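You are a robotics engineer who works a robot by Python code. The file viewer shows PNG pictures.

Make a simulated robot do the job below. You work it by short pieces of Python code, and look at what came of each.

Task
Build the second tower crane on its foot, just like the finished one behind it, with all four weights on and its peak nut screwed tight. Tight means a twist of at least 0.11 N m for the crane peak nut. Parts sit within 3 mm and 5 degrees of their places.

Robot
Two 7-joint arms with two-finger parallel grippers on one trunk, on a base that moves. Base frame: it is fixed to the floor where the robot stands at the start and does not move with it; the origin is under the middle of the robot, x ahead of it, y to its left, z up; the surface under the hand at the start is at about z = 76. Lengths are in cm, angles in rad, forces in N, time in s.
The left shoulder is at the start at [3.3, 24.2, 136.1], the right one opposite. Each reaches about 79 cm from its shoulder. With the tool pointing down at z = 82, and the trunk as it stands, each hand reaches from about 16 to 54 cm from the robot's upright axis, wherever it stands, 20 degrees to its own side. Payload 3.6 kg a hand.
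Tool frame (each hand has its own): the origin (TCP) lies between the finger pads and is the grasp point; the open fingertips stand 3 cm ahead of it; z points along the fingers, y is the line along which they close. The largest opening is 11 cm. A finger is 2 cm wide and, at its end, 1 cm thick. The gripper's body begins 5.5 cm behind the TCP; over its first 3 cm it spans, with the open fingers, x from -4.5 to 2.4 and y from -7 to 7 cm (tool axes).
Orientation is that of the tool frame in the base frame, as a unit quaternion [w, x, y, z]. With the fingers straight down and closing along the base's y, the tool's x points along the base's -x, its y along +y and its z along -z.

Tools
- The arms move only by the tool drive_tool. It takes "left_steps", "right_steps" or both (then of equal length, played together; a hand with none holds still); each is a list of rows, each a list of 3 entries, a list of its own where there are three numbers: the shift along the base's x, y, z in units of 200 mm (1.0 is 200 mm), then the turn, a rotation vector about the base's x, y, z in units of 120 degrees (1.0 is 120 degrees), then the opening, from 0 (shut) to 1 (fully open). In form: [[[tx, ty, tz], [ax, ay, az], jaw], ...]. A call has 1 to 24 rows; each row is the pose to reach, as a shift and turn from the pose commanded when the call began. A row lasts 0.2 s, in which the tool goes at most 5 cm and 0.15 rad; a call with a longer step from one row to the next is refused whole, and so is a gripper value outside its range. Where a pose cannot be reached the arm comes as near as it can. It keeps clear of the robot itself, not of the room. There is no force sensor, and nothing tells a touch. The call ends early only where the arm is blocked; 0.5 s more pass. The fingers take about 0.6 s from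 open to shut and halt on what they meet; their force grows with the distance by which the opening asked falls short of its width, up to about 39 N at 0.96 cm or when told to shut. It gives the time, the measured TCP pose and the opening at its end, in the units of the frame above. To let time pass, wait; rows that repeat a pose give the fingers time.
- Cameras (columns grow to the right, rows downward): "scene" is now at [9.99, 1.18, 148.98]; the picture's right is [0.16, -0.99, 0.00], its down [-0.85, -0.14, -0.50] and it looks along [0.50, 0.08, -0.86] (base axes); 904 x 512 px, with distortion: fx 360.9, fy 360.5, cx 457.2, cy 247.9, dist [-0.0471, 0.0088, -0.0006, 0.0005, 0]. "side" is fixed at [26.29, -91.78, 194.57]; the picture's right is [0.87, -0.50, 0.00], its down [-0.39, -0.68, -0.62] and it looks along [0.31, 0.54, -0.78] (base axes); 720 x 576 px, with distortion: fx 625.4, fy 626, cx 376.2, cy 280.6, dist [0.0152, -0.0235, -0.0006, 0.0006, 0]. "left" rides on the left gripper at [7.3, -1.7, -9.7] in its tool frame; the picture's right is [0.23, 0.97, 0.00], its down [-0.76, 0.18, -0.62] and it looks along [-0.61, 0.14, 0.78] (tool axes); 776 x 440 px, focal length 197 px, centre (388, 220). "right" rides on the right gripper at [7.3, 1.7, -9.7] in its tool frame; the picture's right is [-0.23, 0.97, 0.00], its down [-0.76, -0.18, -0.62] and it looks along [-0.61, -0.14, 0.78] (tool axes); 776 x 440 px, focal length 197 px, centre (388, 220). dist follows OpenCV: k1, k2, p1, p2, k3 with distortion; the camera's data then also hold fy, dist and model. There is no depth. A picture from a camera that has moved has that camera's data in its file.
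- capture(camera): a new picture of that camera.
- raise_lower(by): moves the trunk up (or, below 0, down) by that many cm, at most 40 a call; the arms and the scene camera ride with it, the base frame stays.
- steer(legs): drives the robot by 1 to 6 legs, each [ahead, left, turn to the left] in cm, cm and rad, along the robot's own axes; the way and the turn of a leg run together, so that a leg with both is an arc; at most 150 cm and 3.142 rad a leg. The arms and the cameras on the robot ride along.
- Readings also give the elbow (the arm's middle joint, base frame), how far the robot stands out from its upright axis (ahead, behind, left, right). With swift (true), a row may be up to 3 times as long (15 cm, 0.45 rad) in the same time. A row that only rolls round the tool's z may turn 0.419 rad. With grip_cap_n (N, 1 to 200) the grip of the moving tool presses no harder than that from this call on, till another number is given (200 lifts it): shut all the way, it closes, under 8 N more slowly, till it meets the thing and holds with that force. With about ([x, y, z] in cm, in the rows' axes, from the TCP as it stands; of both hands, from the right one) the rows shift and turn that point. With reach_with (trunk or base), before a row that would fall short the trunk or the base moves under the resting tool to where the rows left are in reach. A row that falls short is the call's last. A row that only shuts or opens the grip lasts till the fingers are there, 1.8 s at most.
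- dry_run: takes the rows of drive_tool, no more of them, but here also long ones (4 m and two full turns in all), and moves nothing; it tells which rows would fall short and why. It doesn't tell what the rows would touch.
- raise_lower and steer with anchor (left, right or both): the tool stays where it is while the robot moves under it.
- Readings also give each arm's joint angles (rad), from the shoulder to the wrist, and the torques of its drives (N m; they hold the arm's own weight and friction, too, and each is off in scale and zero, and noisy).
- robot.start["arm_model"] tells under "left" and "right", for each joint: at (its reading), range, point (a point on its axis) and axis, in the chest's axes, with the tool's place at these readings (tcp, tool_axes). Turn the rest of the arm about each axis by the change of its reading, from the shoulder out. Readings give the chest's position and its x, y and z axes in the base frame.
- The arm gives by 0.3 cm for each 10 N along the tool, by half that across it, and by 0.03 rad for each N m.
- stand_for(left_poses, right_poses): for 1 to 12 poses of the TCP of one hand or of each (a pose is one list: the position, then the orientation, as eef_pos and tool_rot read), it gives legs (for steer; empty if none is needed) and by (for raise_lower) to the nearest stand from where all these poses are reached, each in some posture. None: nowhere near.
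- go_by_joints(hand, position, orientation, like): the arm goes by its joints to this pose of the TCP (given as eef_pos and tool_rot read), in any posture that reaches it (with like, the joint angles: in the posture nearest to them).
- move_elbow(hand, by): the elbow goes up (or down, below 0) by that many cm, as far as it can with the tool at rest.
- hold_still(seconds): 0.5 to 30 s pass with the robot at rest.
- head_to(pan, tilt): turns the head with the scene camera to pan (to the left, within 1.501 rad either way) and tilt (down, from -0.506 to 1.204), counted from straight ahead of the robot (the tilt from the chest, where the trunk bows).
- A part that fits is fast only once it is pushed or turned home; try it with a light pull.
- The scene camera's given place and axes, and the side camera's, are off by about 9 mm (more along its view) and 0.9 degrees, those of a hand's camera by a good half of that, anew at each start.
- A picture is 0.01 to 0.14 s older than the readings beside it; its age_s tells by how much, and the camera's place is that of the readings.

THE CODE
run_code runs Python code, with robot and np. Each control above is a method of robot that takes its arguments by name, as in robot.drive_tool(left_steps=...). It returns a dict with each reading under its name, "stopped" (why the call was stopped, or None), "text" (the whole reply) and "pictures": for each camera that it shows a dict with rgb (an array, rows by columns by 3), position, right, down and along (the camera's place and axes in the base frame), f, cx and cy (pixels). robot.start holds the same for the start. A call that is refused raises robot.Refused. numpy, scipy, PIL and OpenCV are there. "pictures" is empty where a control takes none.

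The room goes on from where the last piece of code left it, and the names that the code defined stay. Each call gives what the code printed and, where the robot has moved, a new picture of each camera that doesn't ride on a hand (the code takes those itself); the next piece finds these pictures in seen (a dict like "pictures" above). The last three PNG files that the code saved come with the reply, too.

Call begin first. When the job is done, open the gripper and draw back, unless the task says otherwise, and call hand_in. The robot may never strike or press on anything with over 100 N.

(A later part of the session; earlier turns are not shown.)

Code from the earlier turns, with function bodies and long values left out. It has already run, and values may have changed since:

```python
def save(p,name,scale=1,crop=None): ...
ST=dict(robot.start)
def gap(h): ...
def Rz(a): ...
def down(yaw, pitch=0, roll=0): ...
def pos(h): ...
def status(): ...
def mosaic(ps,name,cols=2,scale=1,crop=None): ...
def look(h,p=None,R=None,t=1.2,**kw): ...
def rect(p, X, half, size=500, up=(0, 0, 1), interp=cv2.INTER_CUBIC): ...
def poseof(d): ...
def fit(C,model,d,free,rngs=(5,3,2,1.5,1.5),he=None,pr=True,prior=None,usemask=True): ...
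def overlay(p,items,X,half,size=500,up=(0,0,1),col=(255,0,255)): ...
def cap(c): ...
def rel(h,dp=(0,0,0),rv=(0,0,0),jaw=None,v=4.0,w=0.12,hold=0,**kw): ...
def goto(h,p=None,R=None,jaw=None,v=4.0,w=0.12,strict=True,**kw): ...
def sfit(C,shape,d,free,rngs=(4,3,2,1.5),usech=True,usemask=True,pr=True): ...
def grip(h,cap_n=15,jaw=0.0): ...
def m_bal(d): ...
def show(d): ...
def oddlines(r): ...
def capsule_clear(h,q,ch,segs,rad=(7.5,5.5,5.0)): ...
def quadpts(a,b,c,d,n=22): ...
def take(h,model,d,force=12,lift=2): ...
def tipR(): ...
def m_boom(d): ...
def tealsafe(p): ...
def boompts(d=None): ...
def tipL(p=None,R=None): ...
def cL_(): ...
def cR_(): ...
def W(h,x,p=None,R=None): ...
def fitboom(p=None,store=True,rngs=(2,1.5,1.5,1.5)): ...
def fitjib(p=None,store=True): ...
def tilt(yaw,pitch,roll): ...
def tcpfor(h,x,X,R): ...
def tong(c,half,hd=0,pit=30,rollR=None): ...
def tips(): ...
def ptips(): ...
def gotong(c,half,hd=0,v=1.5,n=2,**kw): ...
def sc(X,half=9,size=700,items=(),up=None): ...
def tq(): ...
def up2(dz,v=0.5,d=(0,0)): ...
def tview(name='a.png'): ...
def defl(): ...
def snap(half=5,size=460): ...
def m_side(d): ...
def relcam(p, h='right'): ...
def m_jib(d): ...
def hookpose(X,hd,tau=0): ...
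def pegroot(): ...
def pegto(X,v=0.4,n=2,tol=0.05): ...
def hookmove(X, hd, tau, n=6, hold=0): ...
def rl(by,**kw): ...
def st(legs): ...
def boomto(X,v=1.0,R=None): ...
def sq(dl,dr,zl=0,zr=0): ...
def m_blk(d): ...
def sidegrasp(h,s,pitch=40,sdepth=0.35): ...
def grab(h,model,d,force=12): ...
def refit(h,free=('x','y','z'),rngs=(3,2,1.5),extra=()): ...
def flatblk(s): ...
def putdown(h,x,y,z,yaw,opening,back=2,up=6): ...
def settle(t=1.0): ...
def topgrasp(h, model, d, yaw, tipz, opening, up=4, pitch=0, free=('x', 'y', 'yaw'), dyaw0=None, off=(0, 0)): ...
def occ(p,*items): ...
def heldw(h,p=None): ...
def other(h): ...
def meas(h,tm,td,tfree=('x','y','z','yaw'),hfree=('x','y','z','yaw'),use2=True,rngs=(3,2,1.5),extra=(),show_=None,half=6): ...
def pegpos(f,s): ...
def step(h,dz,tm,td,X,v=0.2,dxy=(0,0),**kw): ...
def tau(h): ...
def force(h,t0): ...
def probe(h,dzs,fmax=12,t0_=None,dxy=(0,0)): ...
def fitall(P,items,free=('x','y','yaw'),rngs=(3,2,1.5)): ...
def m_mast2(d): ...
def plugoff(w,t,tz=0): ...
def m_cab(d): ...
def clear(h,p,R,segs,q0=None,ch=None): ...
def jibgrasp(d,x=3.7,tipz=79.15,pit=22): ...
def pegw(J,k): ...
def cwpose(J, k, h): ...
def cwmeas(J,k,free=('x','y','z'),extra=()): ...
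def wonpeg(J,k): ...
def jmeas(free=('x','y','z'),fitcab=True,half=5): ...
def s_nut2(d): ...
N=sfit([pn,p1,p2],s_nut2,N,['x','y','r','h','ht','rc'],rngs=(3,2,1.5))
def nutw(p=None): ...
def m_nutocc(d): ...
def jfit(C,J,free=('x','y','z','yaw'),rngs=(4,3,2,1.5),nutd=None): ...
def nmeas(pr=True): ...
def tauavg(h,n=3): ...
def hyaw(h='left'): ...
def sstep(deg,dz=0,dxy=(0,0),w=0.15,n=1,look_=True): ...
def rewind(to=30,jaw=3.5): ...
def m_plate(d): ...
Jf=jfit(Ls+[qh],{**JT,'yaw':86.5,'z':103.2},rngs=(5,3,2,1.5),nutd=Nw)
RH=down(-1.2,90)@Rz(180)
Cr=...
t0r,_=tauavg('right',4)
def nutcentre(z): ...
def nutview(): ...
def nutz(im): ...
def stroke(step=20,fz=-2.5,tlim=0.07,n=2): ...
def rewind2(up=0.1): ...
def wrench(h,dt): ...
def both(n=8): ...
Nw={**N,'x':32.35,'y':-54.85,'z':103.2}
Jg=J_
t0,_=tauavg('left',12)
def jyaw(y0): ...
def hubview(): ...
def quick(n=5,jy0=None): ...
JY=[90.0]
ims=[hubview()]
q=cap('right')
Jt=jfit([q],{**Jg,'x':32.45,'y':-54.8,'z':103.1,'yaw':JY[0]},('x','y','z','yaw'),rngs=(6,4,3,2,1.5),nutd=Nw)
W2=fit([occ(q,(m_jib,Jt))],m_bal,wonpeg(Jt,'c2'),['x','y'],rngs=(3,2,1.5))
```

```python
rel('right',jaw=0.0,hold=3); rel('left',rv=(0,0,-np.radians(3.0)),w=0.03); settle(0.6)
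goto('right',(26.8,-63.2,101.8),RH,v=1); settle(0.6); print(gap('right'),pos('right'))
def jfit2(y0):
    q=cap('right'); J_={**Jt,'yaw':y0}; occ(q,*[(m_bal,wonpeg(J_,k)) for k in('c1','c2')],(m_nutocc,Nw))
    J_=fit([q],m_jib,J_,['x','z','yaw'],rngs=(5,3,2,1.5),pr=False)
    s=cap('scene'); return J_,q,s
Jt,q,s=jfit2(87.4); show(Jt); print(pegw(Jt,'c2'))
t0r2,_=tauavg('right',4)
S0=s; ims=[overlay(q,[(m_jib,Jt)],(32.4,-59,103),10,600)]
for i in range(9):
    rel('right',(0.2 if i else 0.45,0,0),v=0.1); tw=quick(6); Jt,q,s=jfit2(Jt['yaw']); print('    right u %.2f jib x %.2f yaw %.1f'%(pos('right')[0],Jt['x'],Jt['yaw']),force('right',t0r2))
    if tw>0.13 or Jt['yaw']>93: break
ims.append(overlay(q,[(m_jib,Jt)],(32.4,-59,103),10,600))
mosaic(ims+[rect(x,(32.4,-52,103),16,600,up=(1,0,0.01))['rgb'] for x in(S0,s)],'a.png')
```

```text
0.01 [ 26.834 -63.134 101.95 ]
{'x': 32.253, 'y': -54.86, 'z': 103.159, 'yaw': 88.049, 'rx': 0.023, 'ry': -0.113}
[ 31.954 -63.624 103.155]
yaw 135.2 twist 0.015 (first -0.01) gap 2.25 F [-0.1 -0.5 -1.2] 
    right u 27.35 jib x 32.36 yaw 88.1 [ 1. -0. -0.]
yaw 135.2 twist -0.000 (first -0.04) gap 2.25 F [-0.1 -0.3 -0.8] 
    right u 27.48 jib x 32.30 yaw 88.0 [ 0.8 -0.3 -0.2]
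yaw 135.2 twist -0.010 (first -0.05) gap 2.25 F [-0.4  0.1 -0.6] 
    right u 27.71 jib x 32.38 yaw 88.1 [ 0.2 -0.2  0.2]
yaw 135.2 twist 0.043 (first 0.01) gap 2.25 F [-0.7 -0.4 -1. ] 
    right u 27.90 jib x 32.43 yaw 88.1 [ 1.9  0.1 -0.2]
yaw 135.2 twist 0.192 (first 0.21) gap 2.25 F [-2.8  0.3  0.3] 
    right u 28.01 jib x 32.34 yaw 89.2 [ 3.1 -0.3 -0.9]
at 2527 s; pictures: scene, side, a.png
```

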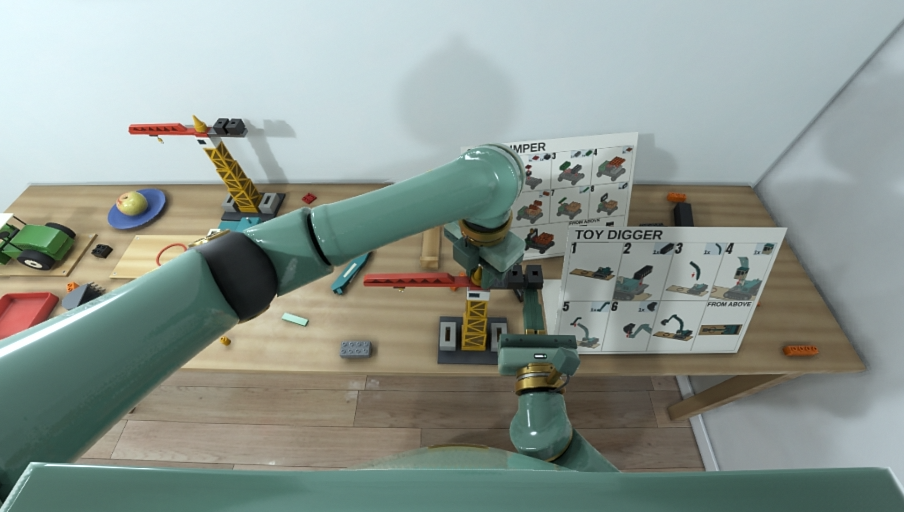

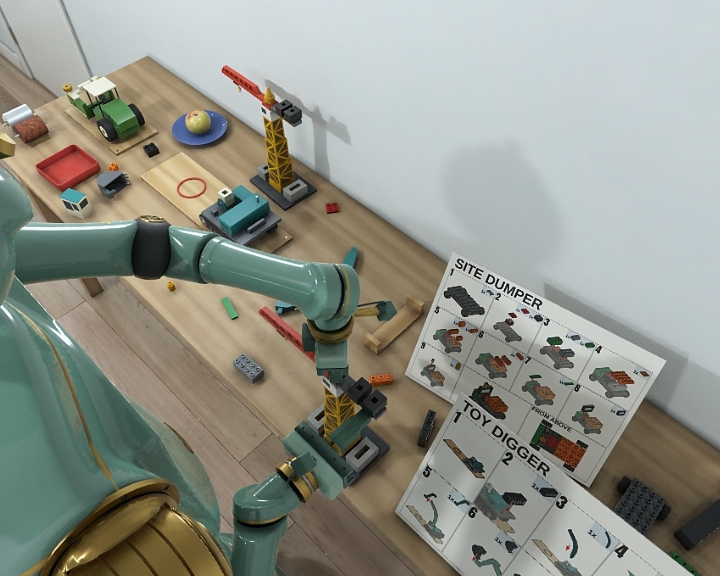

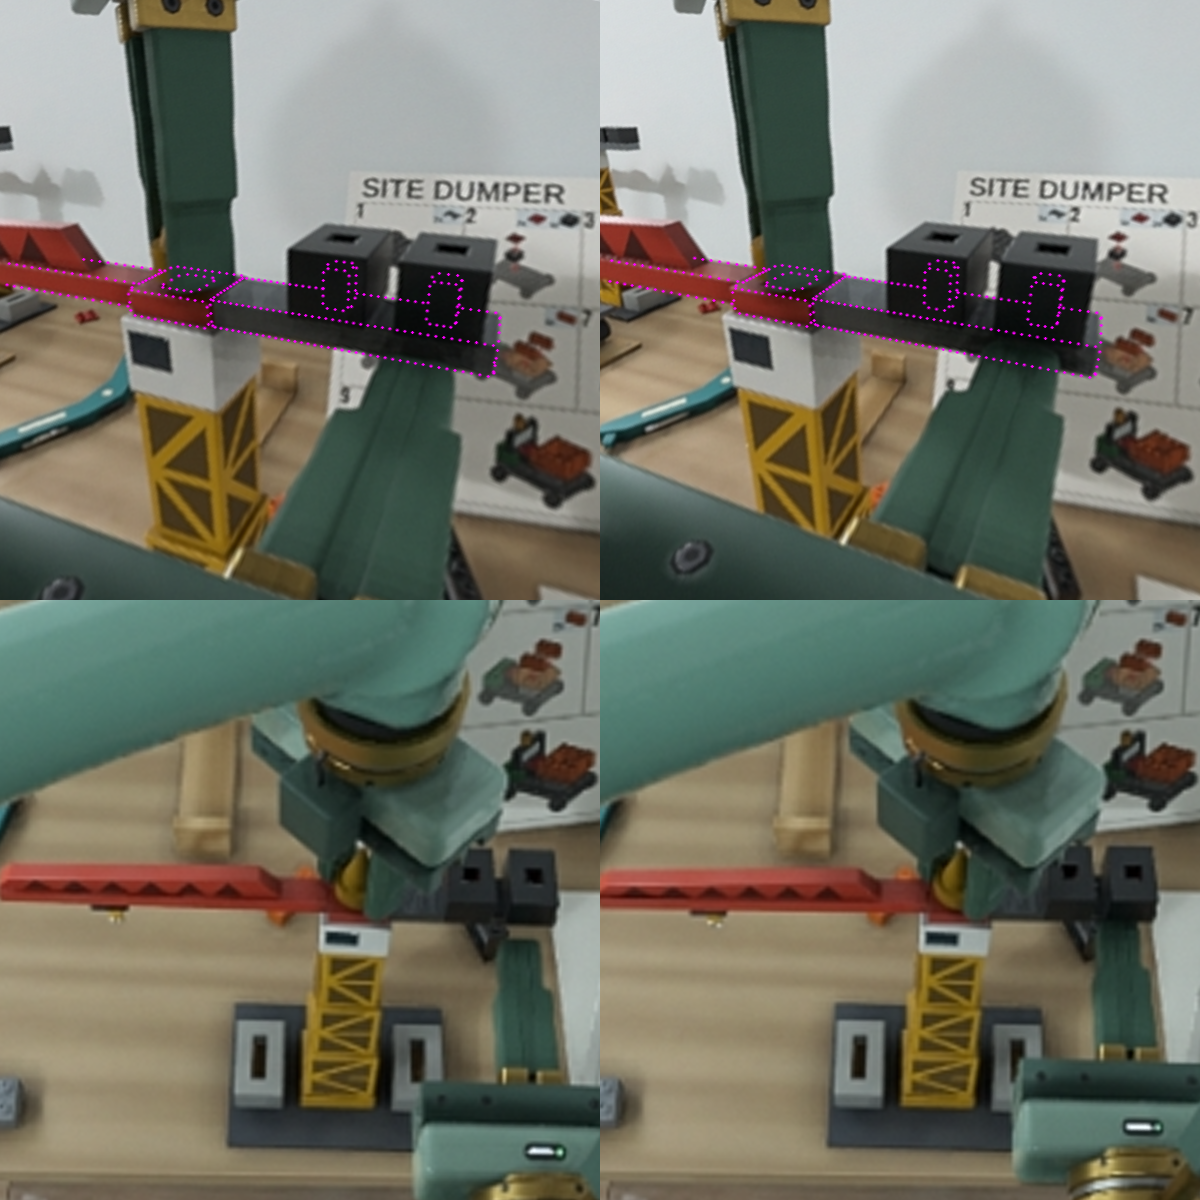

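```python
rel('right',(-0.4,0,0),v=0.15); rel('right',(-4,0,0),v=1); tw=quick(3)
rel('left',jaw=4.0/11,hold=2); settle(0.5); rel('left',(0,0,6),v=1); 
goto('left',(33,-30,113),v=2.5); rel('left',rv=(0,0,np.radians(2.0*57.3+20)),w=0.2); status()
# low views of my nut with the right camera, upright hand
goto('right',(22,-65,102.5),down(15,90)@Rz(-90),v=2,w=0.1); goto('right',(22,-66,104.5),down(10,58),v=2,w=0.1); status()
q=look('right',(27,-63,104.6),down(0,58),v=1.5); print(q['position'])
save(rect(q,(32.4,-54.85,104.2),3.5,1000),'a.png')
```

```text
yaw 135.1 twist -0.017 (first -0.03) gap 2.25 F [-0.2 -0.  -0.6] 
t 2538.8 robot [ -7.723 -51.325  -0.442] chest [ -7.04 -51.45 141.51] travel [-52.9, 23.4]
left [ 32.913 -29.91  112.87 ] z [-0.004  0.005 -1.   ] y [ 1.    -0.003 -0.004] gap 4.06 elbow [ 16.206  -6.335 131.82 ] q [1.124, 0.819, -1.297, 1.92, 1.895, -1.967, 0.124]
right [ 23.805 -63.191 101.89 ] z [ 1.    -0.026  0.004] y [-0.026 -1.    -0.001] gap 0.01 elbow [-14.129 -82.368 112.5  ] q [-0.337, 0.284, -0.761, 1.752, -1.588, -1.014, -0.942]
t 2546.1 robot [ -7.723 -51.325  -0.442] chest [ -6.956 -51.381 141.58 ] travel [-52.9, 23.4]
left [ 32.92  -29.922 112.88 ] z [-0.002  0.003 -1.   ] y [ 1.    -0.006 -0.002] gap 4.06 elbow [ 16.553  -6.567 131.98 ] q [1.126, 0.819, -1.297, 1.922, 1.897, -1.969, 0.122]
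right [ 22.037 -65.997 104.5  ] z [ 0.837  0.147 -0.527] y [-0.172  0.985  0.002] gap 0.01 elbow [-17.663 -85.272 114.4  ] q [-0.508, 0.36, -0.49, 2.3, -0.258, -0.899, 0.867]
[ 15.388 -61.745 103.127]
at 2549 s; pictures: scene, side, a.png
```

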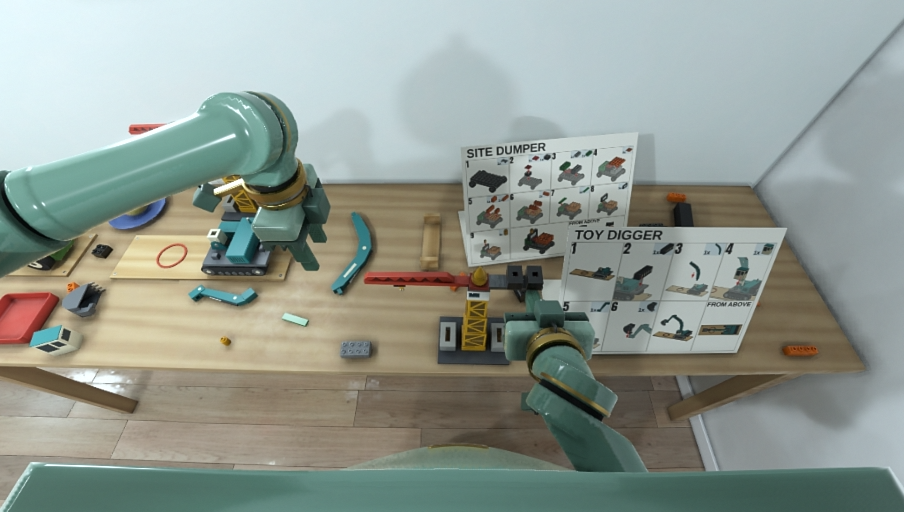

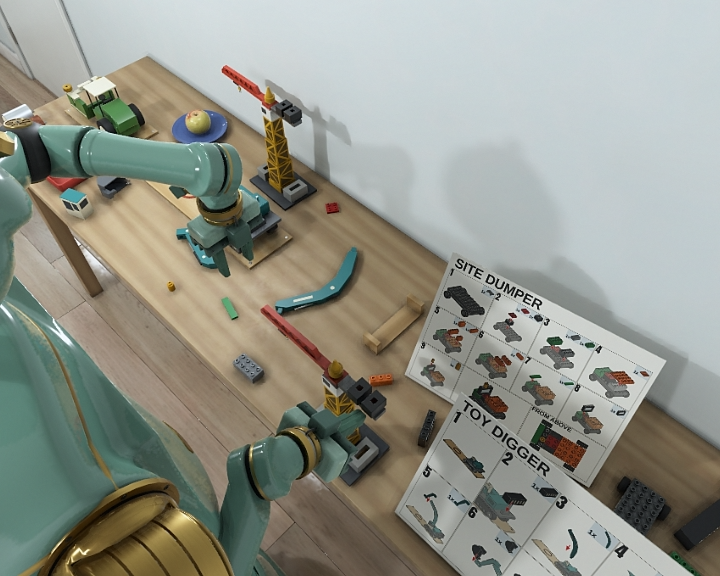

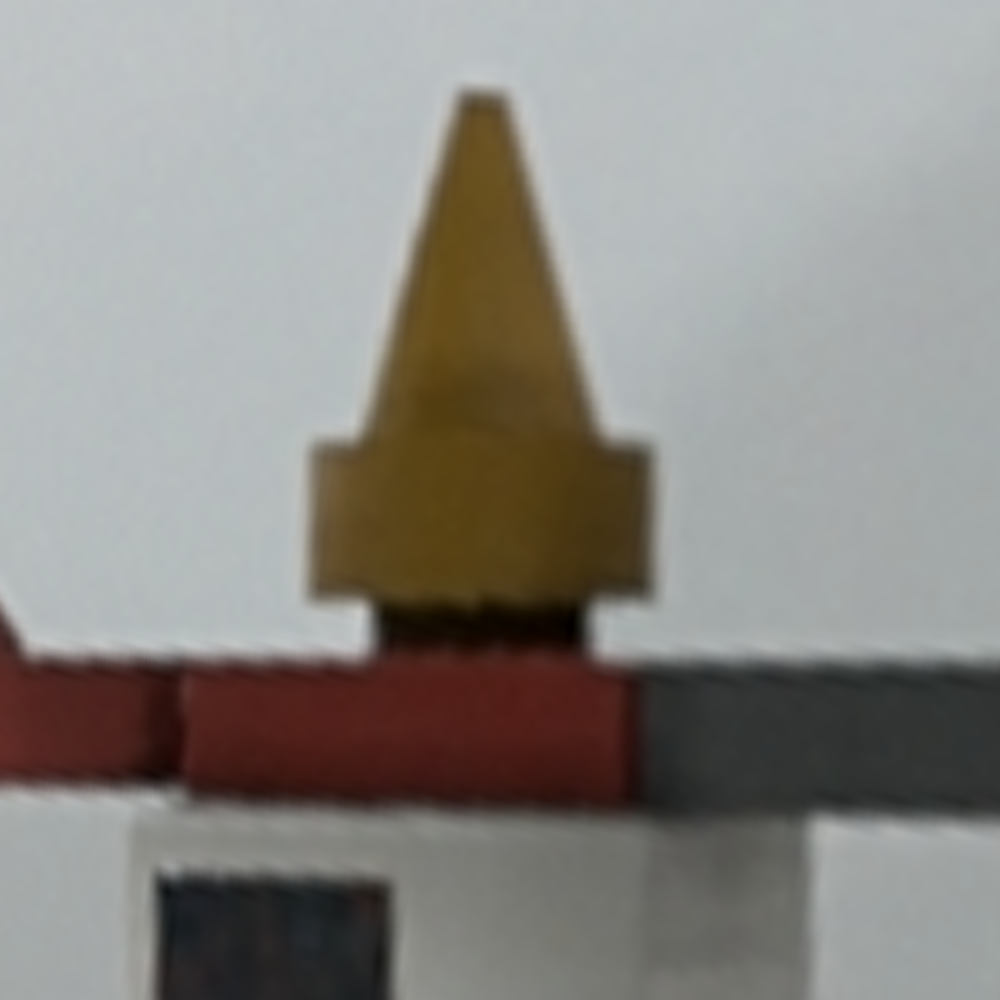

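```python
QMINE=[q]
for dz in(-0.15,0.1,0.2): QMINE.append(look('right',(27,-63,104.6+dz),down(0,58),v=0.5,t=0.6))
goto('right',(22,-66,104),down(10,58),v=1.5)
goto('right',(22,-65,101.5),down(15,90)@Rz(-90),v=2,w=0.1,jaw=5.8/11)
goto('right',(22,-59,100),down(5,90)@Rz(-179),v=2,w=0.1)
qh=look('right',(23.5,-54.9,100),RH,v=1.5)
qh=look('right',(28,-54.8,100.1),RH,v=1); occ(qh,(m_jib,Jf)); Cr=fit([qh],m_cab,{**Cr,'x':32.5,'y':-54.78,'z':102.07,'yaw':-1.5},['y','z'],rngs=(4,3,2,1.5))
goto('right',np.array([32.5,Cr['y'],Cr['z']-1.95])-1.5*RH[:,2],RH,v=0.7); settle(0.8)
for i in range(3):
    qh=cap('right'); occ(qh,(m_jib,Jf)); Cr=fit([qh],m_cab,Cr,['y','z'],rngs=(3,2,1.5))
    o=(poseof(Cr)[0]-qh['tp'])@qh['tR']; print('cab in tool',o)
    if abs(o[1])<0.07: break
    rel('right',qh['tR'][:,1]*o[1],v=0.2); settle(0.7)
t0r,_=tauavg('right',4)
rel('right',jaw=4.3/11,hold=2); grip('right',6); grip('right',35); print('F',force('right',t0r))
QREF=cap('right'); jy=jyaw(88); JY[0]=jy
goto('left',(32.35,-54.85,113),down(jy+46-180,0),v=2.5); goto('left',(32.35,-54.85,109),v=1.5,jaw=3.6/11); goto('left',(32.35,-54.85,106.65),v=0.6); settle(0.7)
im0=nutcentre(103.2); status()
mosaic([im0,hubview()],'a.png')
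```

```text
{'y': -54.786, 'z': 102.115} n 80 med [0.16]
{'y': -54.74, 'z': 101.915} n 107 med [0.39]
cab in tool [1.908 0.158 1.642]
{'y': -54.739, 'z': 102.101} n 92 med [0.25]
cab in tool [2.066 0.012 1.555]
gap 3.78
gap 3.71
F [-1.6 -0.8 -1.7]
{'y': -54.841, 'z': 103.011, 'yaw': 88.355} n 489 med [0.24]
{'y': -54.821, 'z': 102.01, 'yaw': -1.388} n 76 med [0.18]
{'x': 32.281, 'y': -54.898, 'yaw': 86.949} n 338 med [0.51]
nut-tcp [-0.119  0.089 -3.635] hub-tcp [-0.183 -0.017 -3.607]
{'x': 32.61, 'y': -54.909, 'yaw': 88.583} n 371 med [0.34]
nut-tcp [ 0.015  0.061 -3.481] hub-tcp [ 0.397 -0.061 -3.452]
{'x': 32.248, 'y': -54.859, 'yaw': 86.846} n 350 med [0.54]
nut-tcp [-0.231  0.052 -3.55 ] hub-tcp [-0.29  -0.049 -3.521]
t 2586.7 robot [ -7.723 -51.325  -0.442] chest [ -6.992 -51.36  141.53 ] travel [-52.9, 23.4]
left [ 32.262 -54.922 106.7  ] z [-0.002  0.004 -1.   ] y [0.716 0.698 0.001] gap 3.66 elbow [ 23.56  -27.291 128.34 ] q [1.154, 0.087, -1.524, 1.438, 1.724, -1.845, 1.138]
right [ 30.981 -54.803  99.99 ] z [ 1.    -0.019  0.003] y [-0.019 -1.     0.   ] gap 3.71 elbow [ -6.667 -73.555 110.23 ] q [-0.101, 0.014, -0.78, 1.405, -1.628, -0.991, -0.951]
at 2587 s; pictures: scene, side, a.png
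```

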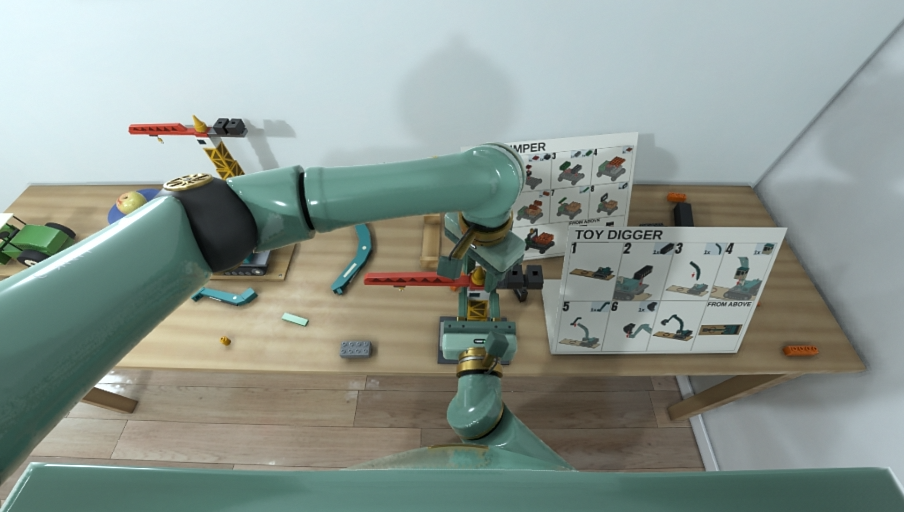

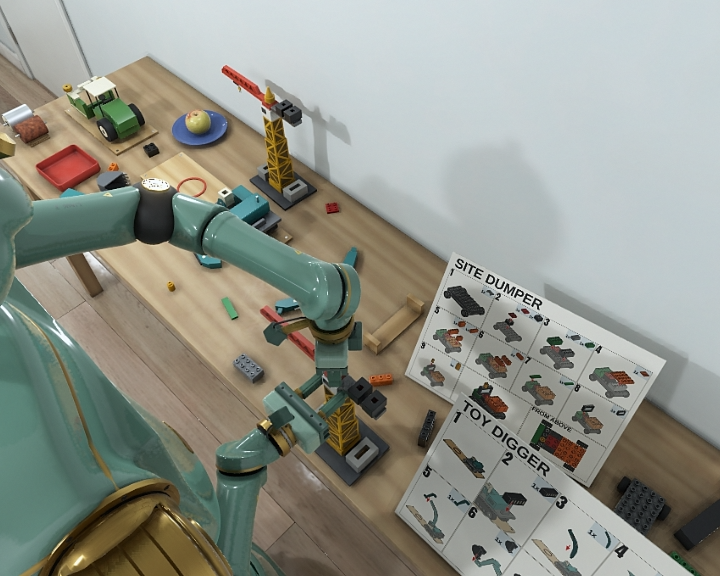

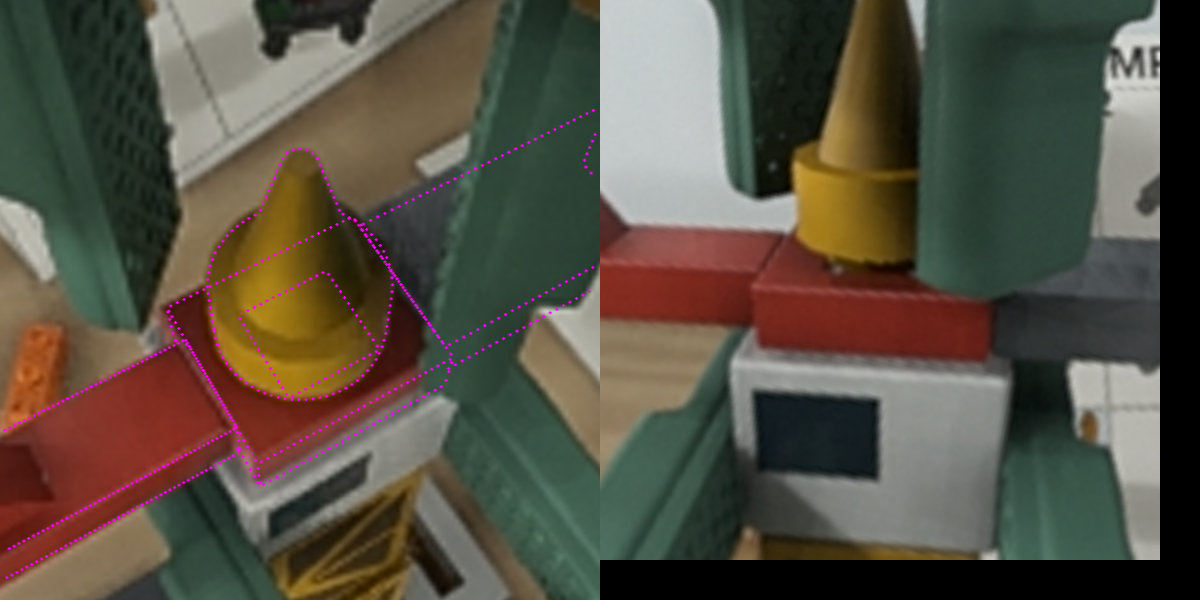

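```python
def nutcentre2(z=103.15):
    for i in range(3):
        l=cap('left'); n=sfit([l],s_nut2,{**N,'x':l['tp'][0],'y':l['tp'][1],'z':z},['x','y'],rngs=(4,3,2,1.5),pr=False)
        e=poseof(n)[0]-l['tp']; print('nut-tcp',e)
        if abs(e[:2]).max()<0.09: break
        rel('left',(e[0]*0.7,e[1]*0.7,0),v=0.2); settle(0.7)
rel('left',(0,0,-0.08),v=0.1); settle(0.5); nutcentre2()
t0,_=tauavg('left',8); print(t0)
rel('left',jaw=2.8/11,hold=2); grip('left',8); grip('left',38); tw=quick(4,JY[0])
prev=0
for i in range(16):
    rel('left',rv=(0,0,np.radians(3 if i<2 else 1.5)),w=0.03); tw=quick(4,JY[0]+(1.5 if i<2 else 0))
    if tw<-0.85 or gap('left')>2.36 or (prev<-0.25 and tw>prev+0.18): break
    prev=tw
save(hubview(),'a.png')
```

```text
nut-tcp [ 0.078  0.027 -3.578]
[14.339 -2.194  5.964  2.205 -0.04   0.04   0.102]
gap 2.3
gap 2.24
yaw -45.7 twist 0.010 (first 0.01) gap 2.24 F [-2.7 -1.7  1.4] jib 89.1 z 102.93
yaw -42.9 twist -0.087 (first -0.14) gap 2.24 F [-1.9 -3.2  1.4] jib 91.3 z 103.02
yaw -40.3 twist -0.267 (first -0.31) gap 2.24 F [-1.4 -3.7  0.7] jib 92.5 z 103.02
yaw -38.8 twist -0.347 (first -0.41) gap 2.24 F [-1.7 -4.3  1.6] jib 92.6 z 103.02
yaw -37.4 twist -0.400 (first -0.43) gap 2.24 F [-0.3 -3.5 -0.8] jib 93.4 z 103.05
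yaw -36.2 twist -0.463 (first -0.49) gap 2.24 F [-1.3 -3.9  0.4] jib 93.4 z 103.12
yaw -34.6 twist -0.515 (first -0.54) gap 2.24 F [-1.3 -2.9 -0.7] jib 93.9 z 103.11
yaw -32.4 twist -0.108 (first -0.10) gap 2.23 F [-0.4 -2.6 -1.1] jib 92.8 z 103.12
at 2613 s; pictures: scene, side, a.png
```

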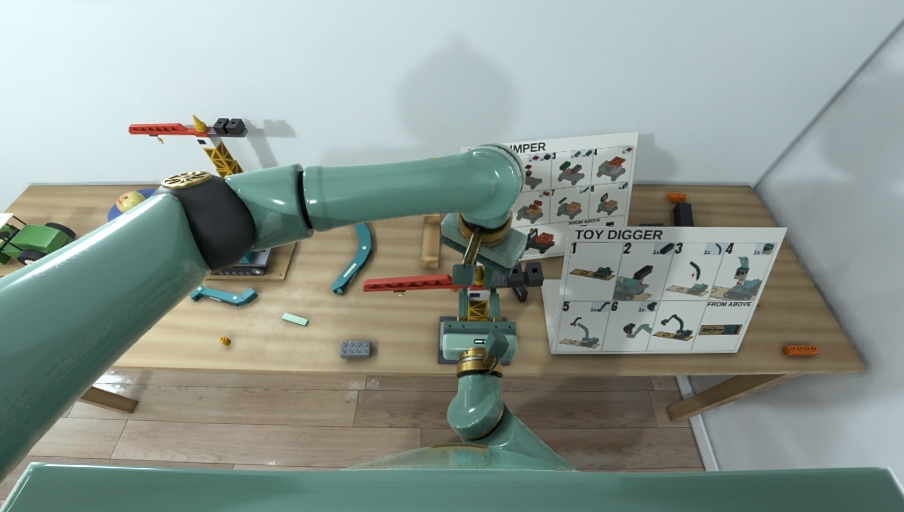

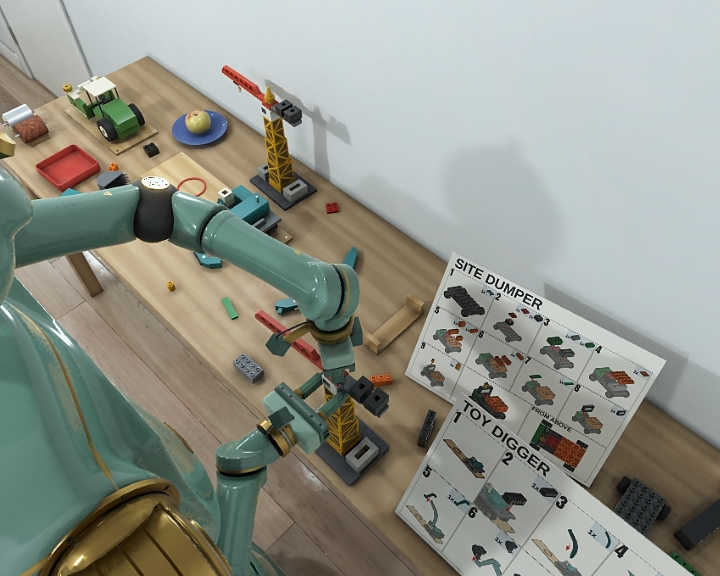

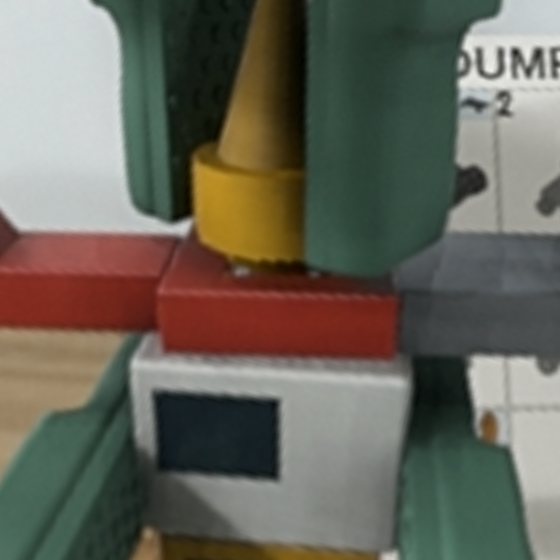

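```python
PROF=[]
def scan(step,n,lim=0.6,nr=4):
    for i in range(n):
        rel('left',rv=(0,0,np.radians(step)),w=0.04); tw=quick(nr,JY[0]); PROF.append((hyaw(),tw,JY[0]))
        if abs(tw)>lim or gap('left')>2.36: return False
    return True
scan(3,16)
```

```text
yaw -29.4 twist -0.095 (first -0.14) gap 2.23 F [-1.7 -1.6 -1. ] jib 92.1 z 103.10
yaw -26.5 twist -0.073 (first -0.13) gap 2.23 F [-2.6 -1.2  1.6] jib 92.1 z 103.12
yaw -23.4 twist -0.090 (first -0.12) gap 2.23 F [-2.  -0.6  1.6] jib 92.0 z 103.10
yaw -20.3 twist -0.083 (first -0.16) gap 2.23 F [-2.8  0.5  2.1] jib 91.9 z 103.10
yaw -17.5 twist -0.088 (first -0.17) gap 2.23 F [-3.4  0.3  2.9] jib 92.0 z 103.06
yaw -14.4 twist -0.050 (first -0.10) gap 2.23 F [-1.6 -1.6  1.3] jib 91.7 z 103.15
yaw -11.2 twist -0.072 (first -0.15) gap 2.23 F [-1.6 -2.5  1.8] jib 91.3 z 103.15
yaw -8.4 twist -0.050 (first -0.16) gap 2.23 F [-0.5 -0.3 -0.1] jib 91.4 z 103.16
yaw -5.2 twist -0.047 (first -0.11) gap 2.23 F [-2.1 -1.9 -0.6] jib 91.4 z 103.06
yaw -2.1 twist -0.095 (first -0.11) gap 2.23 F [-2.1 -0.5 -0.6] jib 91.5 z 103.04
yaw 0.7 twist -0.025 (first -0.08) gap 2.23 F [-1.3 -0.7 -2.1] jib 91.6 z 103.05
yaw 3.6 twist -0.065 (first -0.11) gap 2.22 F [-0.1 -0.3  0.8] jib 91.5 z 103.08
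yaw 6.8 twist -0.010 (first -0.08) gap 2.22 F [-1.9 -0.3  1.7] jib 91.6 z 103.06
yaw 9.6 twist -0.048 (first -0.10) gap 2.22 F [-2.2  0.5  2. ] jib 91.7 z 103.06
yaw 12.7 twist -0.033 (first -0.10) gap 2.22 F [-2.8  1.   2.5] jib 91.5 z 103.06
yaw 15.9 twist -0.010 (first -0.08) gap 2.22 F [-1.7  1.3  2.6] jib 91.4 z 103.08
at 2647 s; pictures: scene, side
```

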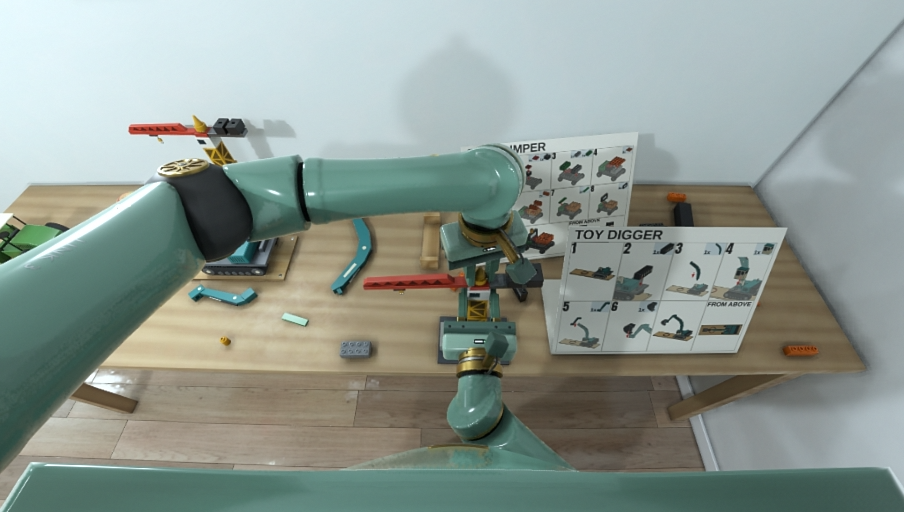

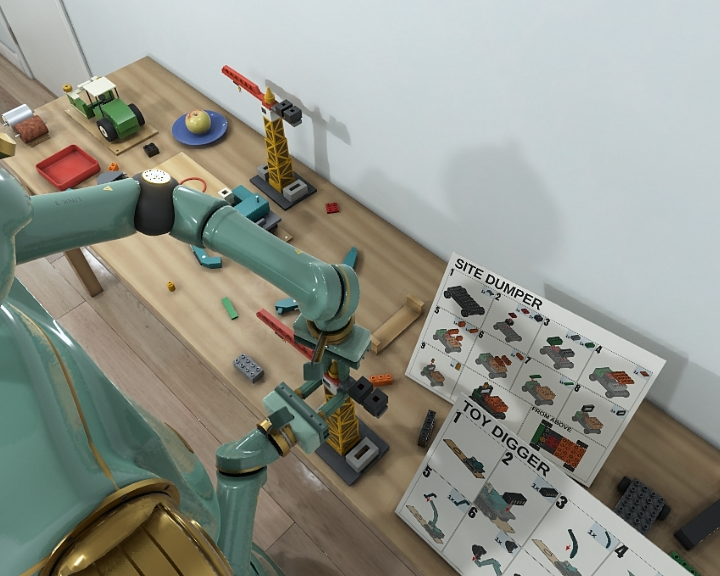

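```python
scan(-1.5,6,lim=0.25); 
scan(-3,14,lim=0.25)
```

```text
yaw 14.3 twist 0.035 (first 0.15) gap 2.22 F [-2.   0.6  2.6] jib 91.4 z 103.07
yaw 12.9 twist 0.060 (first 0.13) gap 2.22 F [-2.4  0.3  2.2] jib 91.4 z 103.06
yaw 11.4 twist 0.073 (first 0.12) gap 2.22 F [-2.4  0.5 -0.4] jib 91.2 z 103.05
yaw 9.8 twist 0.045 (first 0.05) gap 2.22 F [-2.5  0.4 -1. ] jib 91.2 z 103.06
yaw 8.3 twist 0.095 (first 0.11) gap 2.22 F [-3.2  0.7 -0.5] jib 91.1 z 103.05
yaw 6.9 twist 0.075 (first 0.13) gap 2.22 F [-3.1  0.9 -0.4] jib 91.1 z 102.93
yaw 3.8 twist 0.043 (first 0.14) gap 2.22 F [-2.4  0.5  2. ] jib 90.9 z 102.99
yaw 0.7 twist 0.070 (first 0.12) gap 2.22 F [-1.4 -0.5  2.3] jib 90.9 z 102.99
yaw -2.3 twist 0.092 (first 0.13) gap 2.22 F [ 1.  -0.7 -1.9] jib 90.8 z 103.03
yaw -5.4 twist 0.013 (first 0.12) gap 2.22 F [-1.7 -0.1  1.9] jib 90.8 z 103.11
yaw -8.2 twist 0.098 (first 0.14) gap 2.22 F [-2.4 -0.8  1.9] jib 90.7 z 103.01
yaw -11.2 twist 0.098 (first 0.12) gap 2.22 F [-3.1  0.6  2.3] jib 90.5 z 103.01
yaw -14.3 twist 0.085 (first 0.14) gap 2.22 F [-1.6 -0.7 -1.9] jib 90.5 z 103.04
yaw -17.3 twist 0.055 (first 0.14) gap 2.22 F [-0.2 -0.5 -1.7] jib 90.4 z 103.06
yaw -20.1 twist 0.080 (first 0.14) gap 2.22 F [-0.7  0.3 -1.1] jib 90.3 z 103.07
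yaw -23.2 twist 0.085 (first 0.15) gap 2.22 F [-2.3 -0.5 -1.3] jib 90.2 z 102.95
yaw -26.2 twist 0.065 (first 0.17) gap 2.22 F [-2.4 -1.5 -0.7] jib 89.8 z 102.95
yaw -29.1 twist 0.080 (first 0.20) gap 2.22 F [-3.  -0.4 -0.7] jib 89.8 z 102.95
yaw -32.1 twist 0.118 (first 0.18) gap 2.22 F [-2.1 -2.8 -1.9] jib 89.4 z 102.95
yaw -34.9 twist 0.135 (first 0.21) gap 2.22 F [-2.6 -2.7 -1.7] jib 89.5 z 102.95
at 2688 s; pictures: scene, side
```

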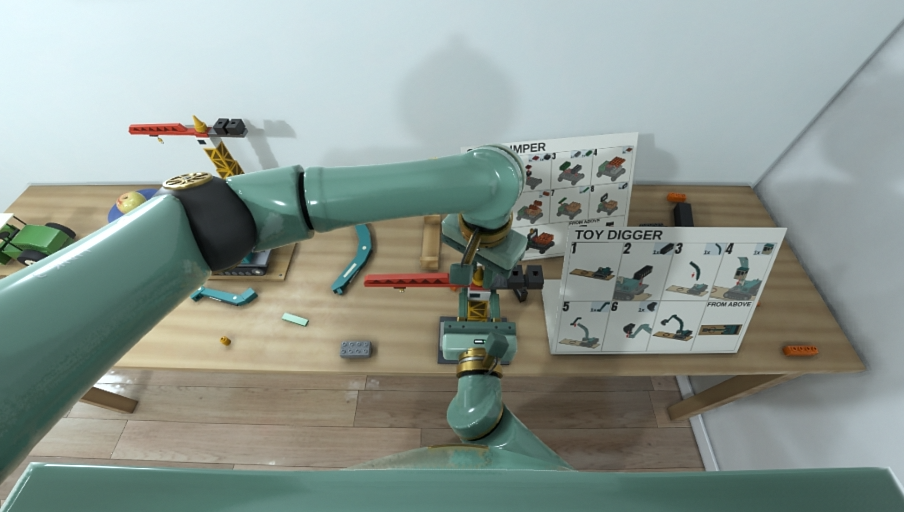

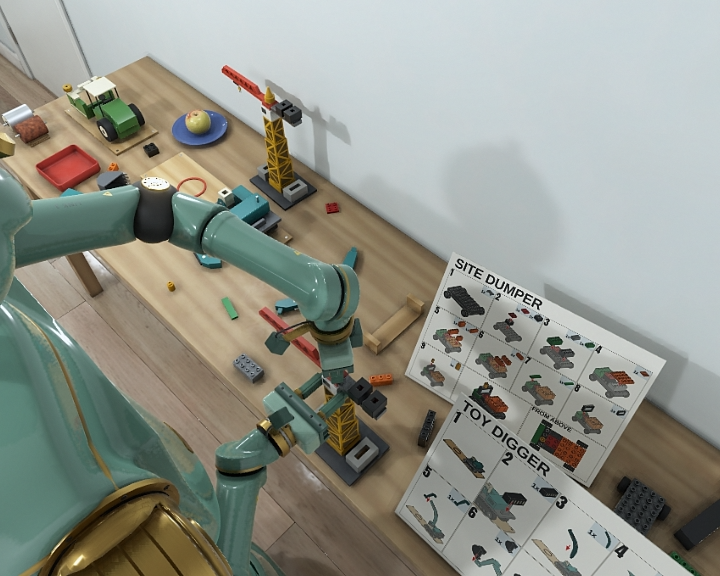

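```python
rel('left',rv=(0,0,-np.radians(2)),w=0.04)
data={1:[],-1:[]}
for i in range(7):
    for s in(1,-1):
        ta_=ST['time_s']; rel('left',rv=(0,0,s*np.radians(6.0)),w=0.12); a=[0.1-tau('left')[6]]; dt=ST['time_s']-ta_
        settle(0.5); a.append(0.1-tau('left')[6]); data[s].append(a)
    print(round(hyaw(),1),np.round(data[1][-1],2),np.round(data[-1][-1],2),round(dt,2),gap('left'))
for s in(1,-1): print(s,np.mean(data[s],0),np.std(data[s],0)/np.sqrt(7))
tw=quick(4,JY[0])
```

```text
-37.3 [-0.09 -0.07] [0.18 0.08] 0.6 2.22
-37.3 [-0.1  -0.05] [0.16 0.15] 0.5 2.22
-36.9 [-0.13 -0.09] [0.16 0.19] 0.4 2.22
-37.1 [-0.16 -0.06] [0.17 0.11] 0.5 2.22
-37.3 [-0.13 -0.1 ] [0.17 0.08] 0.7 2.22
-37.3 [-0.13 -0.07] [0.21 0.12] 0.5 2.22
-37.3 [-0.11 -0.06] [0.18 0.07] 0.6 2.22
1 [-0.121 -0.071] [0.008 0.006]
-1 [0.176 0.114] [0.006 0.015]
yaw -37.4 twist 0.018 (first 0.07) gap 2.22 F [-3.  -0.8  2.8] jib 89.6 z 103.02
at 2705 s; pictures: scene, side
```

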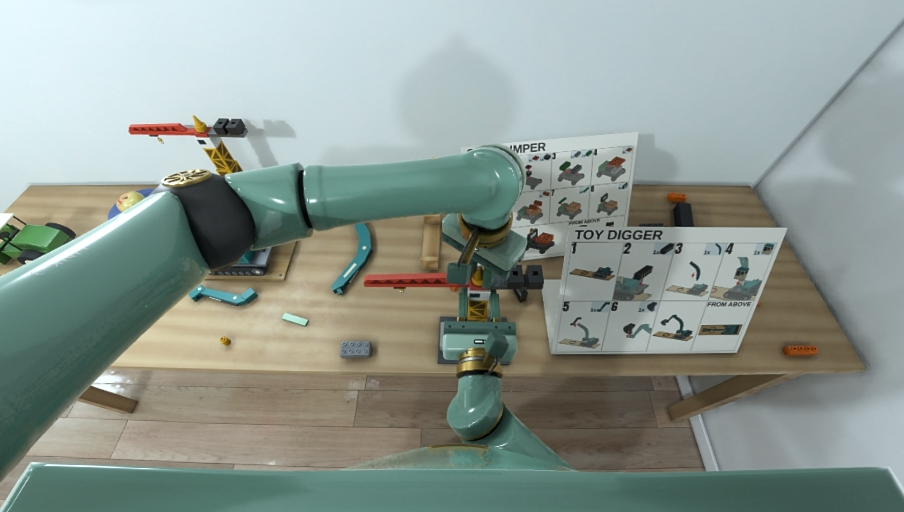

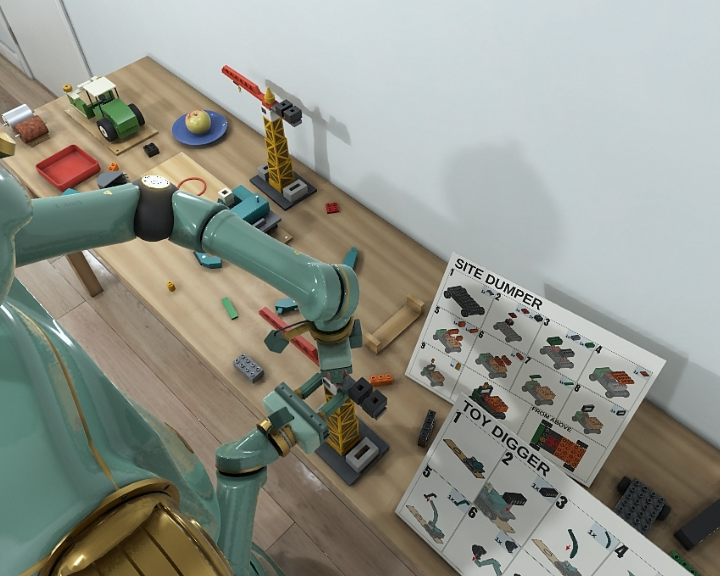

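```python
a=[]
for i in range(24): settle(0.5); a.append(tau('left')[6])
print('held',np.mean(a).round(4),(np.std(a)/np.sqrt(24)).round(4),gap('left'),hyaw())
rel('left',jaw=3.4/11,hold=1); tr=ST['time_s']; b=[]
for i in range(24): settle(0.5); b.append(tau('left')[6])
print('free',np.mean(b).round(4),(np.std(b)/np.sqrt(24)).round(4))
settle(30)
rel('left',jaw=2.7/11,hold=1); grip('left',4); print('waited',ST['time_s']-tr); 
for n_ in(15,38):
    rel('left',jaw=0,hold=1,grip_cap_n=n_); print(n_,gap('left'),0.1-tau('left')[6]); tw=quick(4)
```

```text
held 0.0779 0.0118 2.22 -37.393444058275236
free 0.0967 0.0032
gap 2.31
waited 45.600000000000364
15 2.27 -0.04999999999999999
yaw -37.4 twist -0.005 (first -0.05) gap 2.26 F [-0.7 -0.4 -1.4] 
38 2.22 -0.01999999999999999
yaw -37.4 twist 0.010 (first -0.02) gap 2.22 F [-1.1 -3.1 -1.7]
at 2768 s; pictures: scene, side
```

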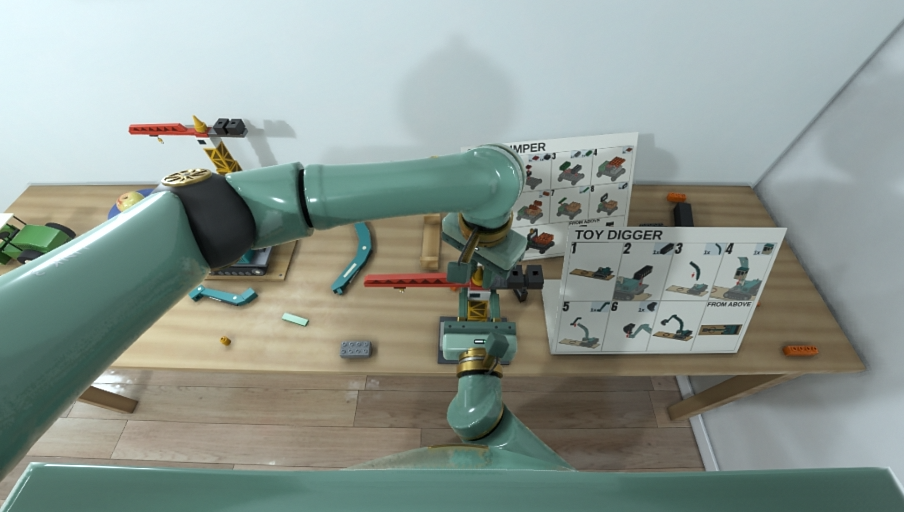

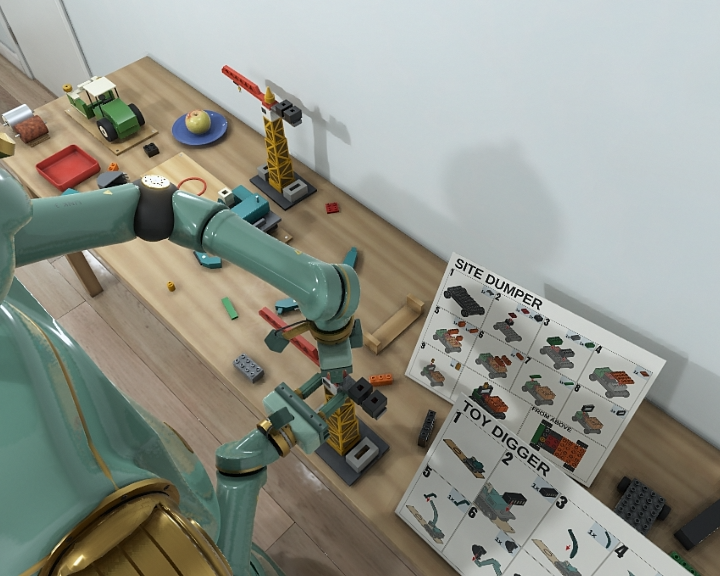

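```python
for i in range(16):
    j0=JY[0]; rel('left',rv=(0,0,-np.radians(1.0)),w=0.02); tw=quick(4,JY[0]); print('      offset %.1f'%(hyaw()+180-JY[0]))
    if tw>0.25: break
```

```text
yaw -38.2 twist 0.058 (first 0.04) gap 2.22 F [-1.2 -2.7  0.9] jib 89.4 z 102.97
      offset 52.4
yaw -39.3 twist 0.050 (first 0.07) gap 2.22 F [-1.2 -3.2 -1.1] jib 89.4 z 102.96
      offset 51.4
yaw -40.2 twist 0.080 (first 0.15) gap 2.22 F [-2.2 -2.8 -0.4] jib 89.2 z 102.94
      offset 50.7
yaw -41.0 twist 0.100 (first 0.16) gap 2.22 F [-1.9 -4.  -1.8] jib 89.2 z 102.94
      offset 49.8
yaw -42.2 twist 0.095 (first 0.16) gap 2.22 F [-2.2 -2.2 -0.3] jib 89.3 z 102.94
      offset 48.5
yaw -43.1 twist 0.083 (first 0.20) gap 2.22 F [-1.6 -3.3 -1.3] jib 89.0 z 102.93
      offset 47.9
yaw -44.3 twist 0.108 (first 0.16) gap 2.22 F [-0.3 -3.6 -1.5] jib 88.9 z 102.96
      offset 46.8
yaw -45.4 twist 0.077 (first 0.10) gap 2.22 F [-1.3 -3.5 -1.6] jib 88.6 z 102.95
      offset 46.1
yaw -46.4 twist 0.015 (first 0.05) gap 2.22 F [-1.9 -2.8 -1.5] jib 87.7 z 102.95
      offset 45.9
yaw -47.3 twist -0.008 (first -0.01) gap 2.22 F [-1.  -2.8 -1.5] jib 86.6 z 102.98
      offset 46.1
yaw -48.2 twist 0.033 (first 0.07) gap 2.22 F [-0.6 -3.5 -1.2] jib 86.0 z 102.96
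      offset 45.8
yaw -49.0 twist 0.100 (first 0.14) gap 2.22 F [-1.6 -3.8 -1.8] jib 85.2 z 102.91
      offset 45.7
yaw -50.1 twist 0.185 (first 0.21) gap 2.22 F [-0.2 -3.  -0.7] jib 84.8 z 103.18
      offset 45.1
yaw -50.8 twist 0.213 (first 0.20) gap 2.22 F [-0.6 -2.9 -1.2] jib 84.4 z 103.17
      offset 44.8
yaw -51.8 twist 0.265 (first 0.35) gap 2.22 F [-1.7 -1.9 -3.4] jib 84.2 z 103.06
      offset 44.0
at 2798 s; pictures: scene, side
```

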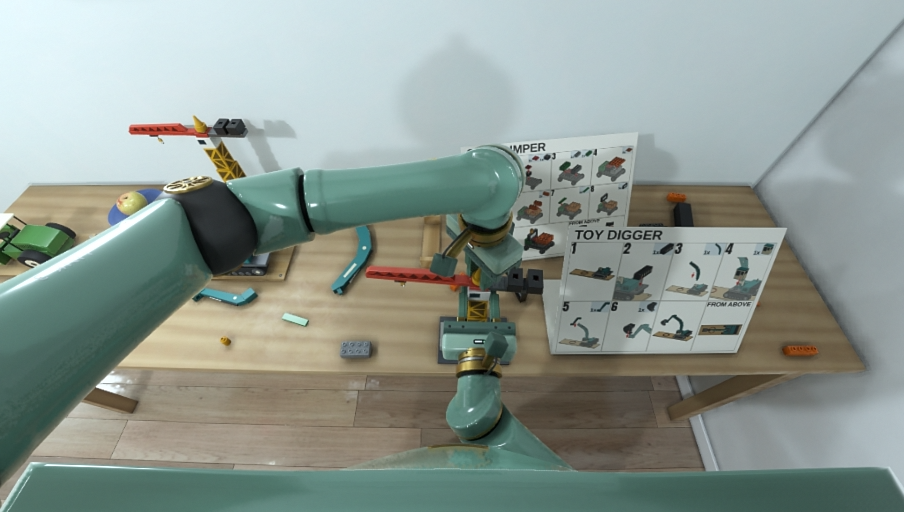

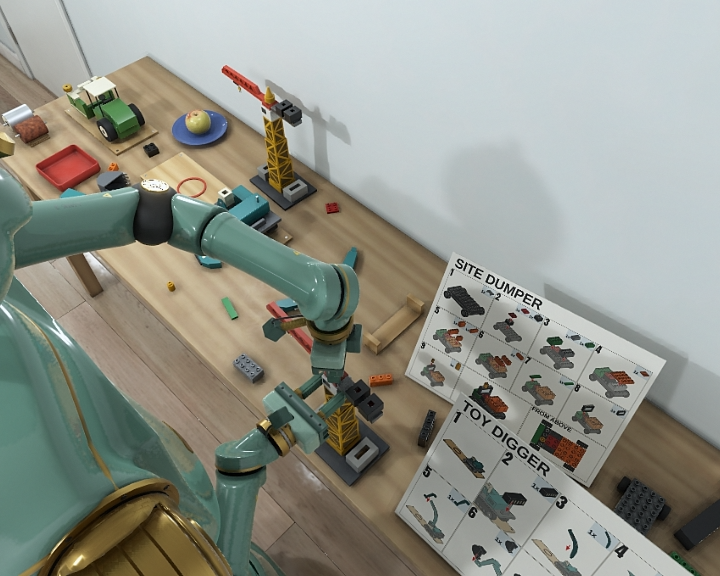

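```python
prev=tw
for i in range(14):
    rel('left',rv=(0,0,-np.radians(1.2)),w=0.02); tw=quick(4,JY[0]); print('      offset %.1f'%(hyaw()+180-JY[0]))
    if tw>0.72 or gap('left')>2.34 or tw<prev-0.15: break
    prev=max(prev,tw)
save(hubview(),'a.png')
```

```text
yaw -52.9 twist 0.307 (first 0.37) gap 2.22 F [-0.2 -0.4 -0.8] jib 83.7 z 103.10
      offset 43.4
yaw -53.8 twist 0.375 (first 0.41) gap 2.22 F [-1.8 -0.3 -1.1] jib 83.5 z 103.07
      offset 42.7
yaw -54.9 twist 0.407 (first 0.48) gap 2.22 F [-2.3 -0.2 -0.9] jib 83.2 z 103.07
      offset 41.9
yaw -56.4 twist 0.440 (first 0.47) gap 2.22 F [-3.  -1.8 -0.6] jib 82.6 z 103.08
      offset 41.0
yaw -57.6 twist 0.458 (first 0.54) gap 2.22 F [-2.3 -1.3 -0.5] jib 82.4 z 103.09
      offset 40.0
yaw -58.9 twist 0.438 (first 0.48) gap 2.22 F [-2.7 -1.3  0.2] jib 82.6 z 103.10
      offset 38.4
yaw -59.8 twist 0.455 (first 0.47) gap 2.22 F [-1.7 -1.2 -0.1] jib 82.5 z 103.12
      offset 37.7
yaw -60.9 twist 0.490 (first 0.57) gap 2.22 F [-1.3 -2.7 -1.2] jib 82.1 z 103.10
      offset 37.0
yaw -62.0 twist 0.522 (first 0.57) gap 2.25 F [-2.9 -1.7 -0.2] jib 82.0 z 103.10
      offset 36.0
yaw -64.0 twist 0.140 (first 0.13) gap 2.25 F [-1.3 -4.5 -2.5] jib 83.8 z 103.08
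      offset 32.2
at 2820 s; pictures: scene, side, a.png
```

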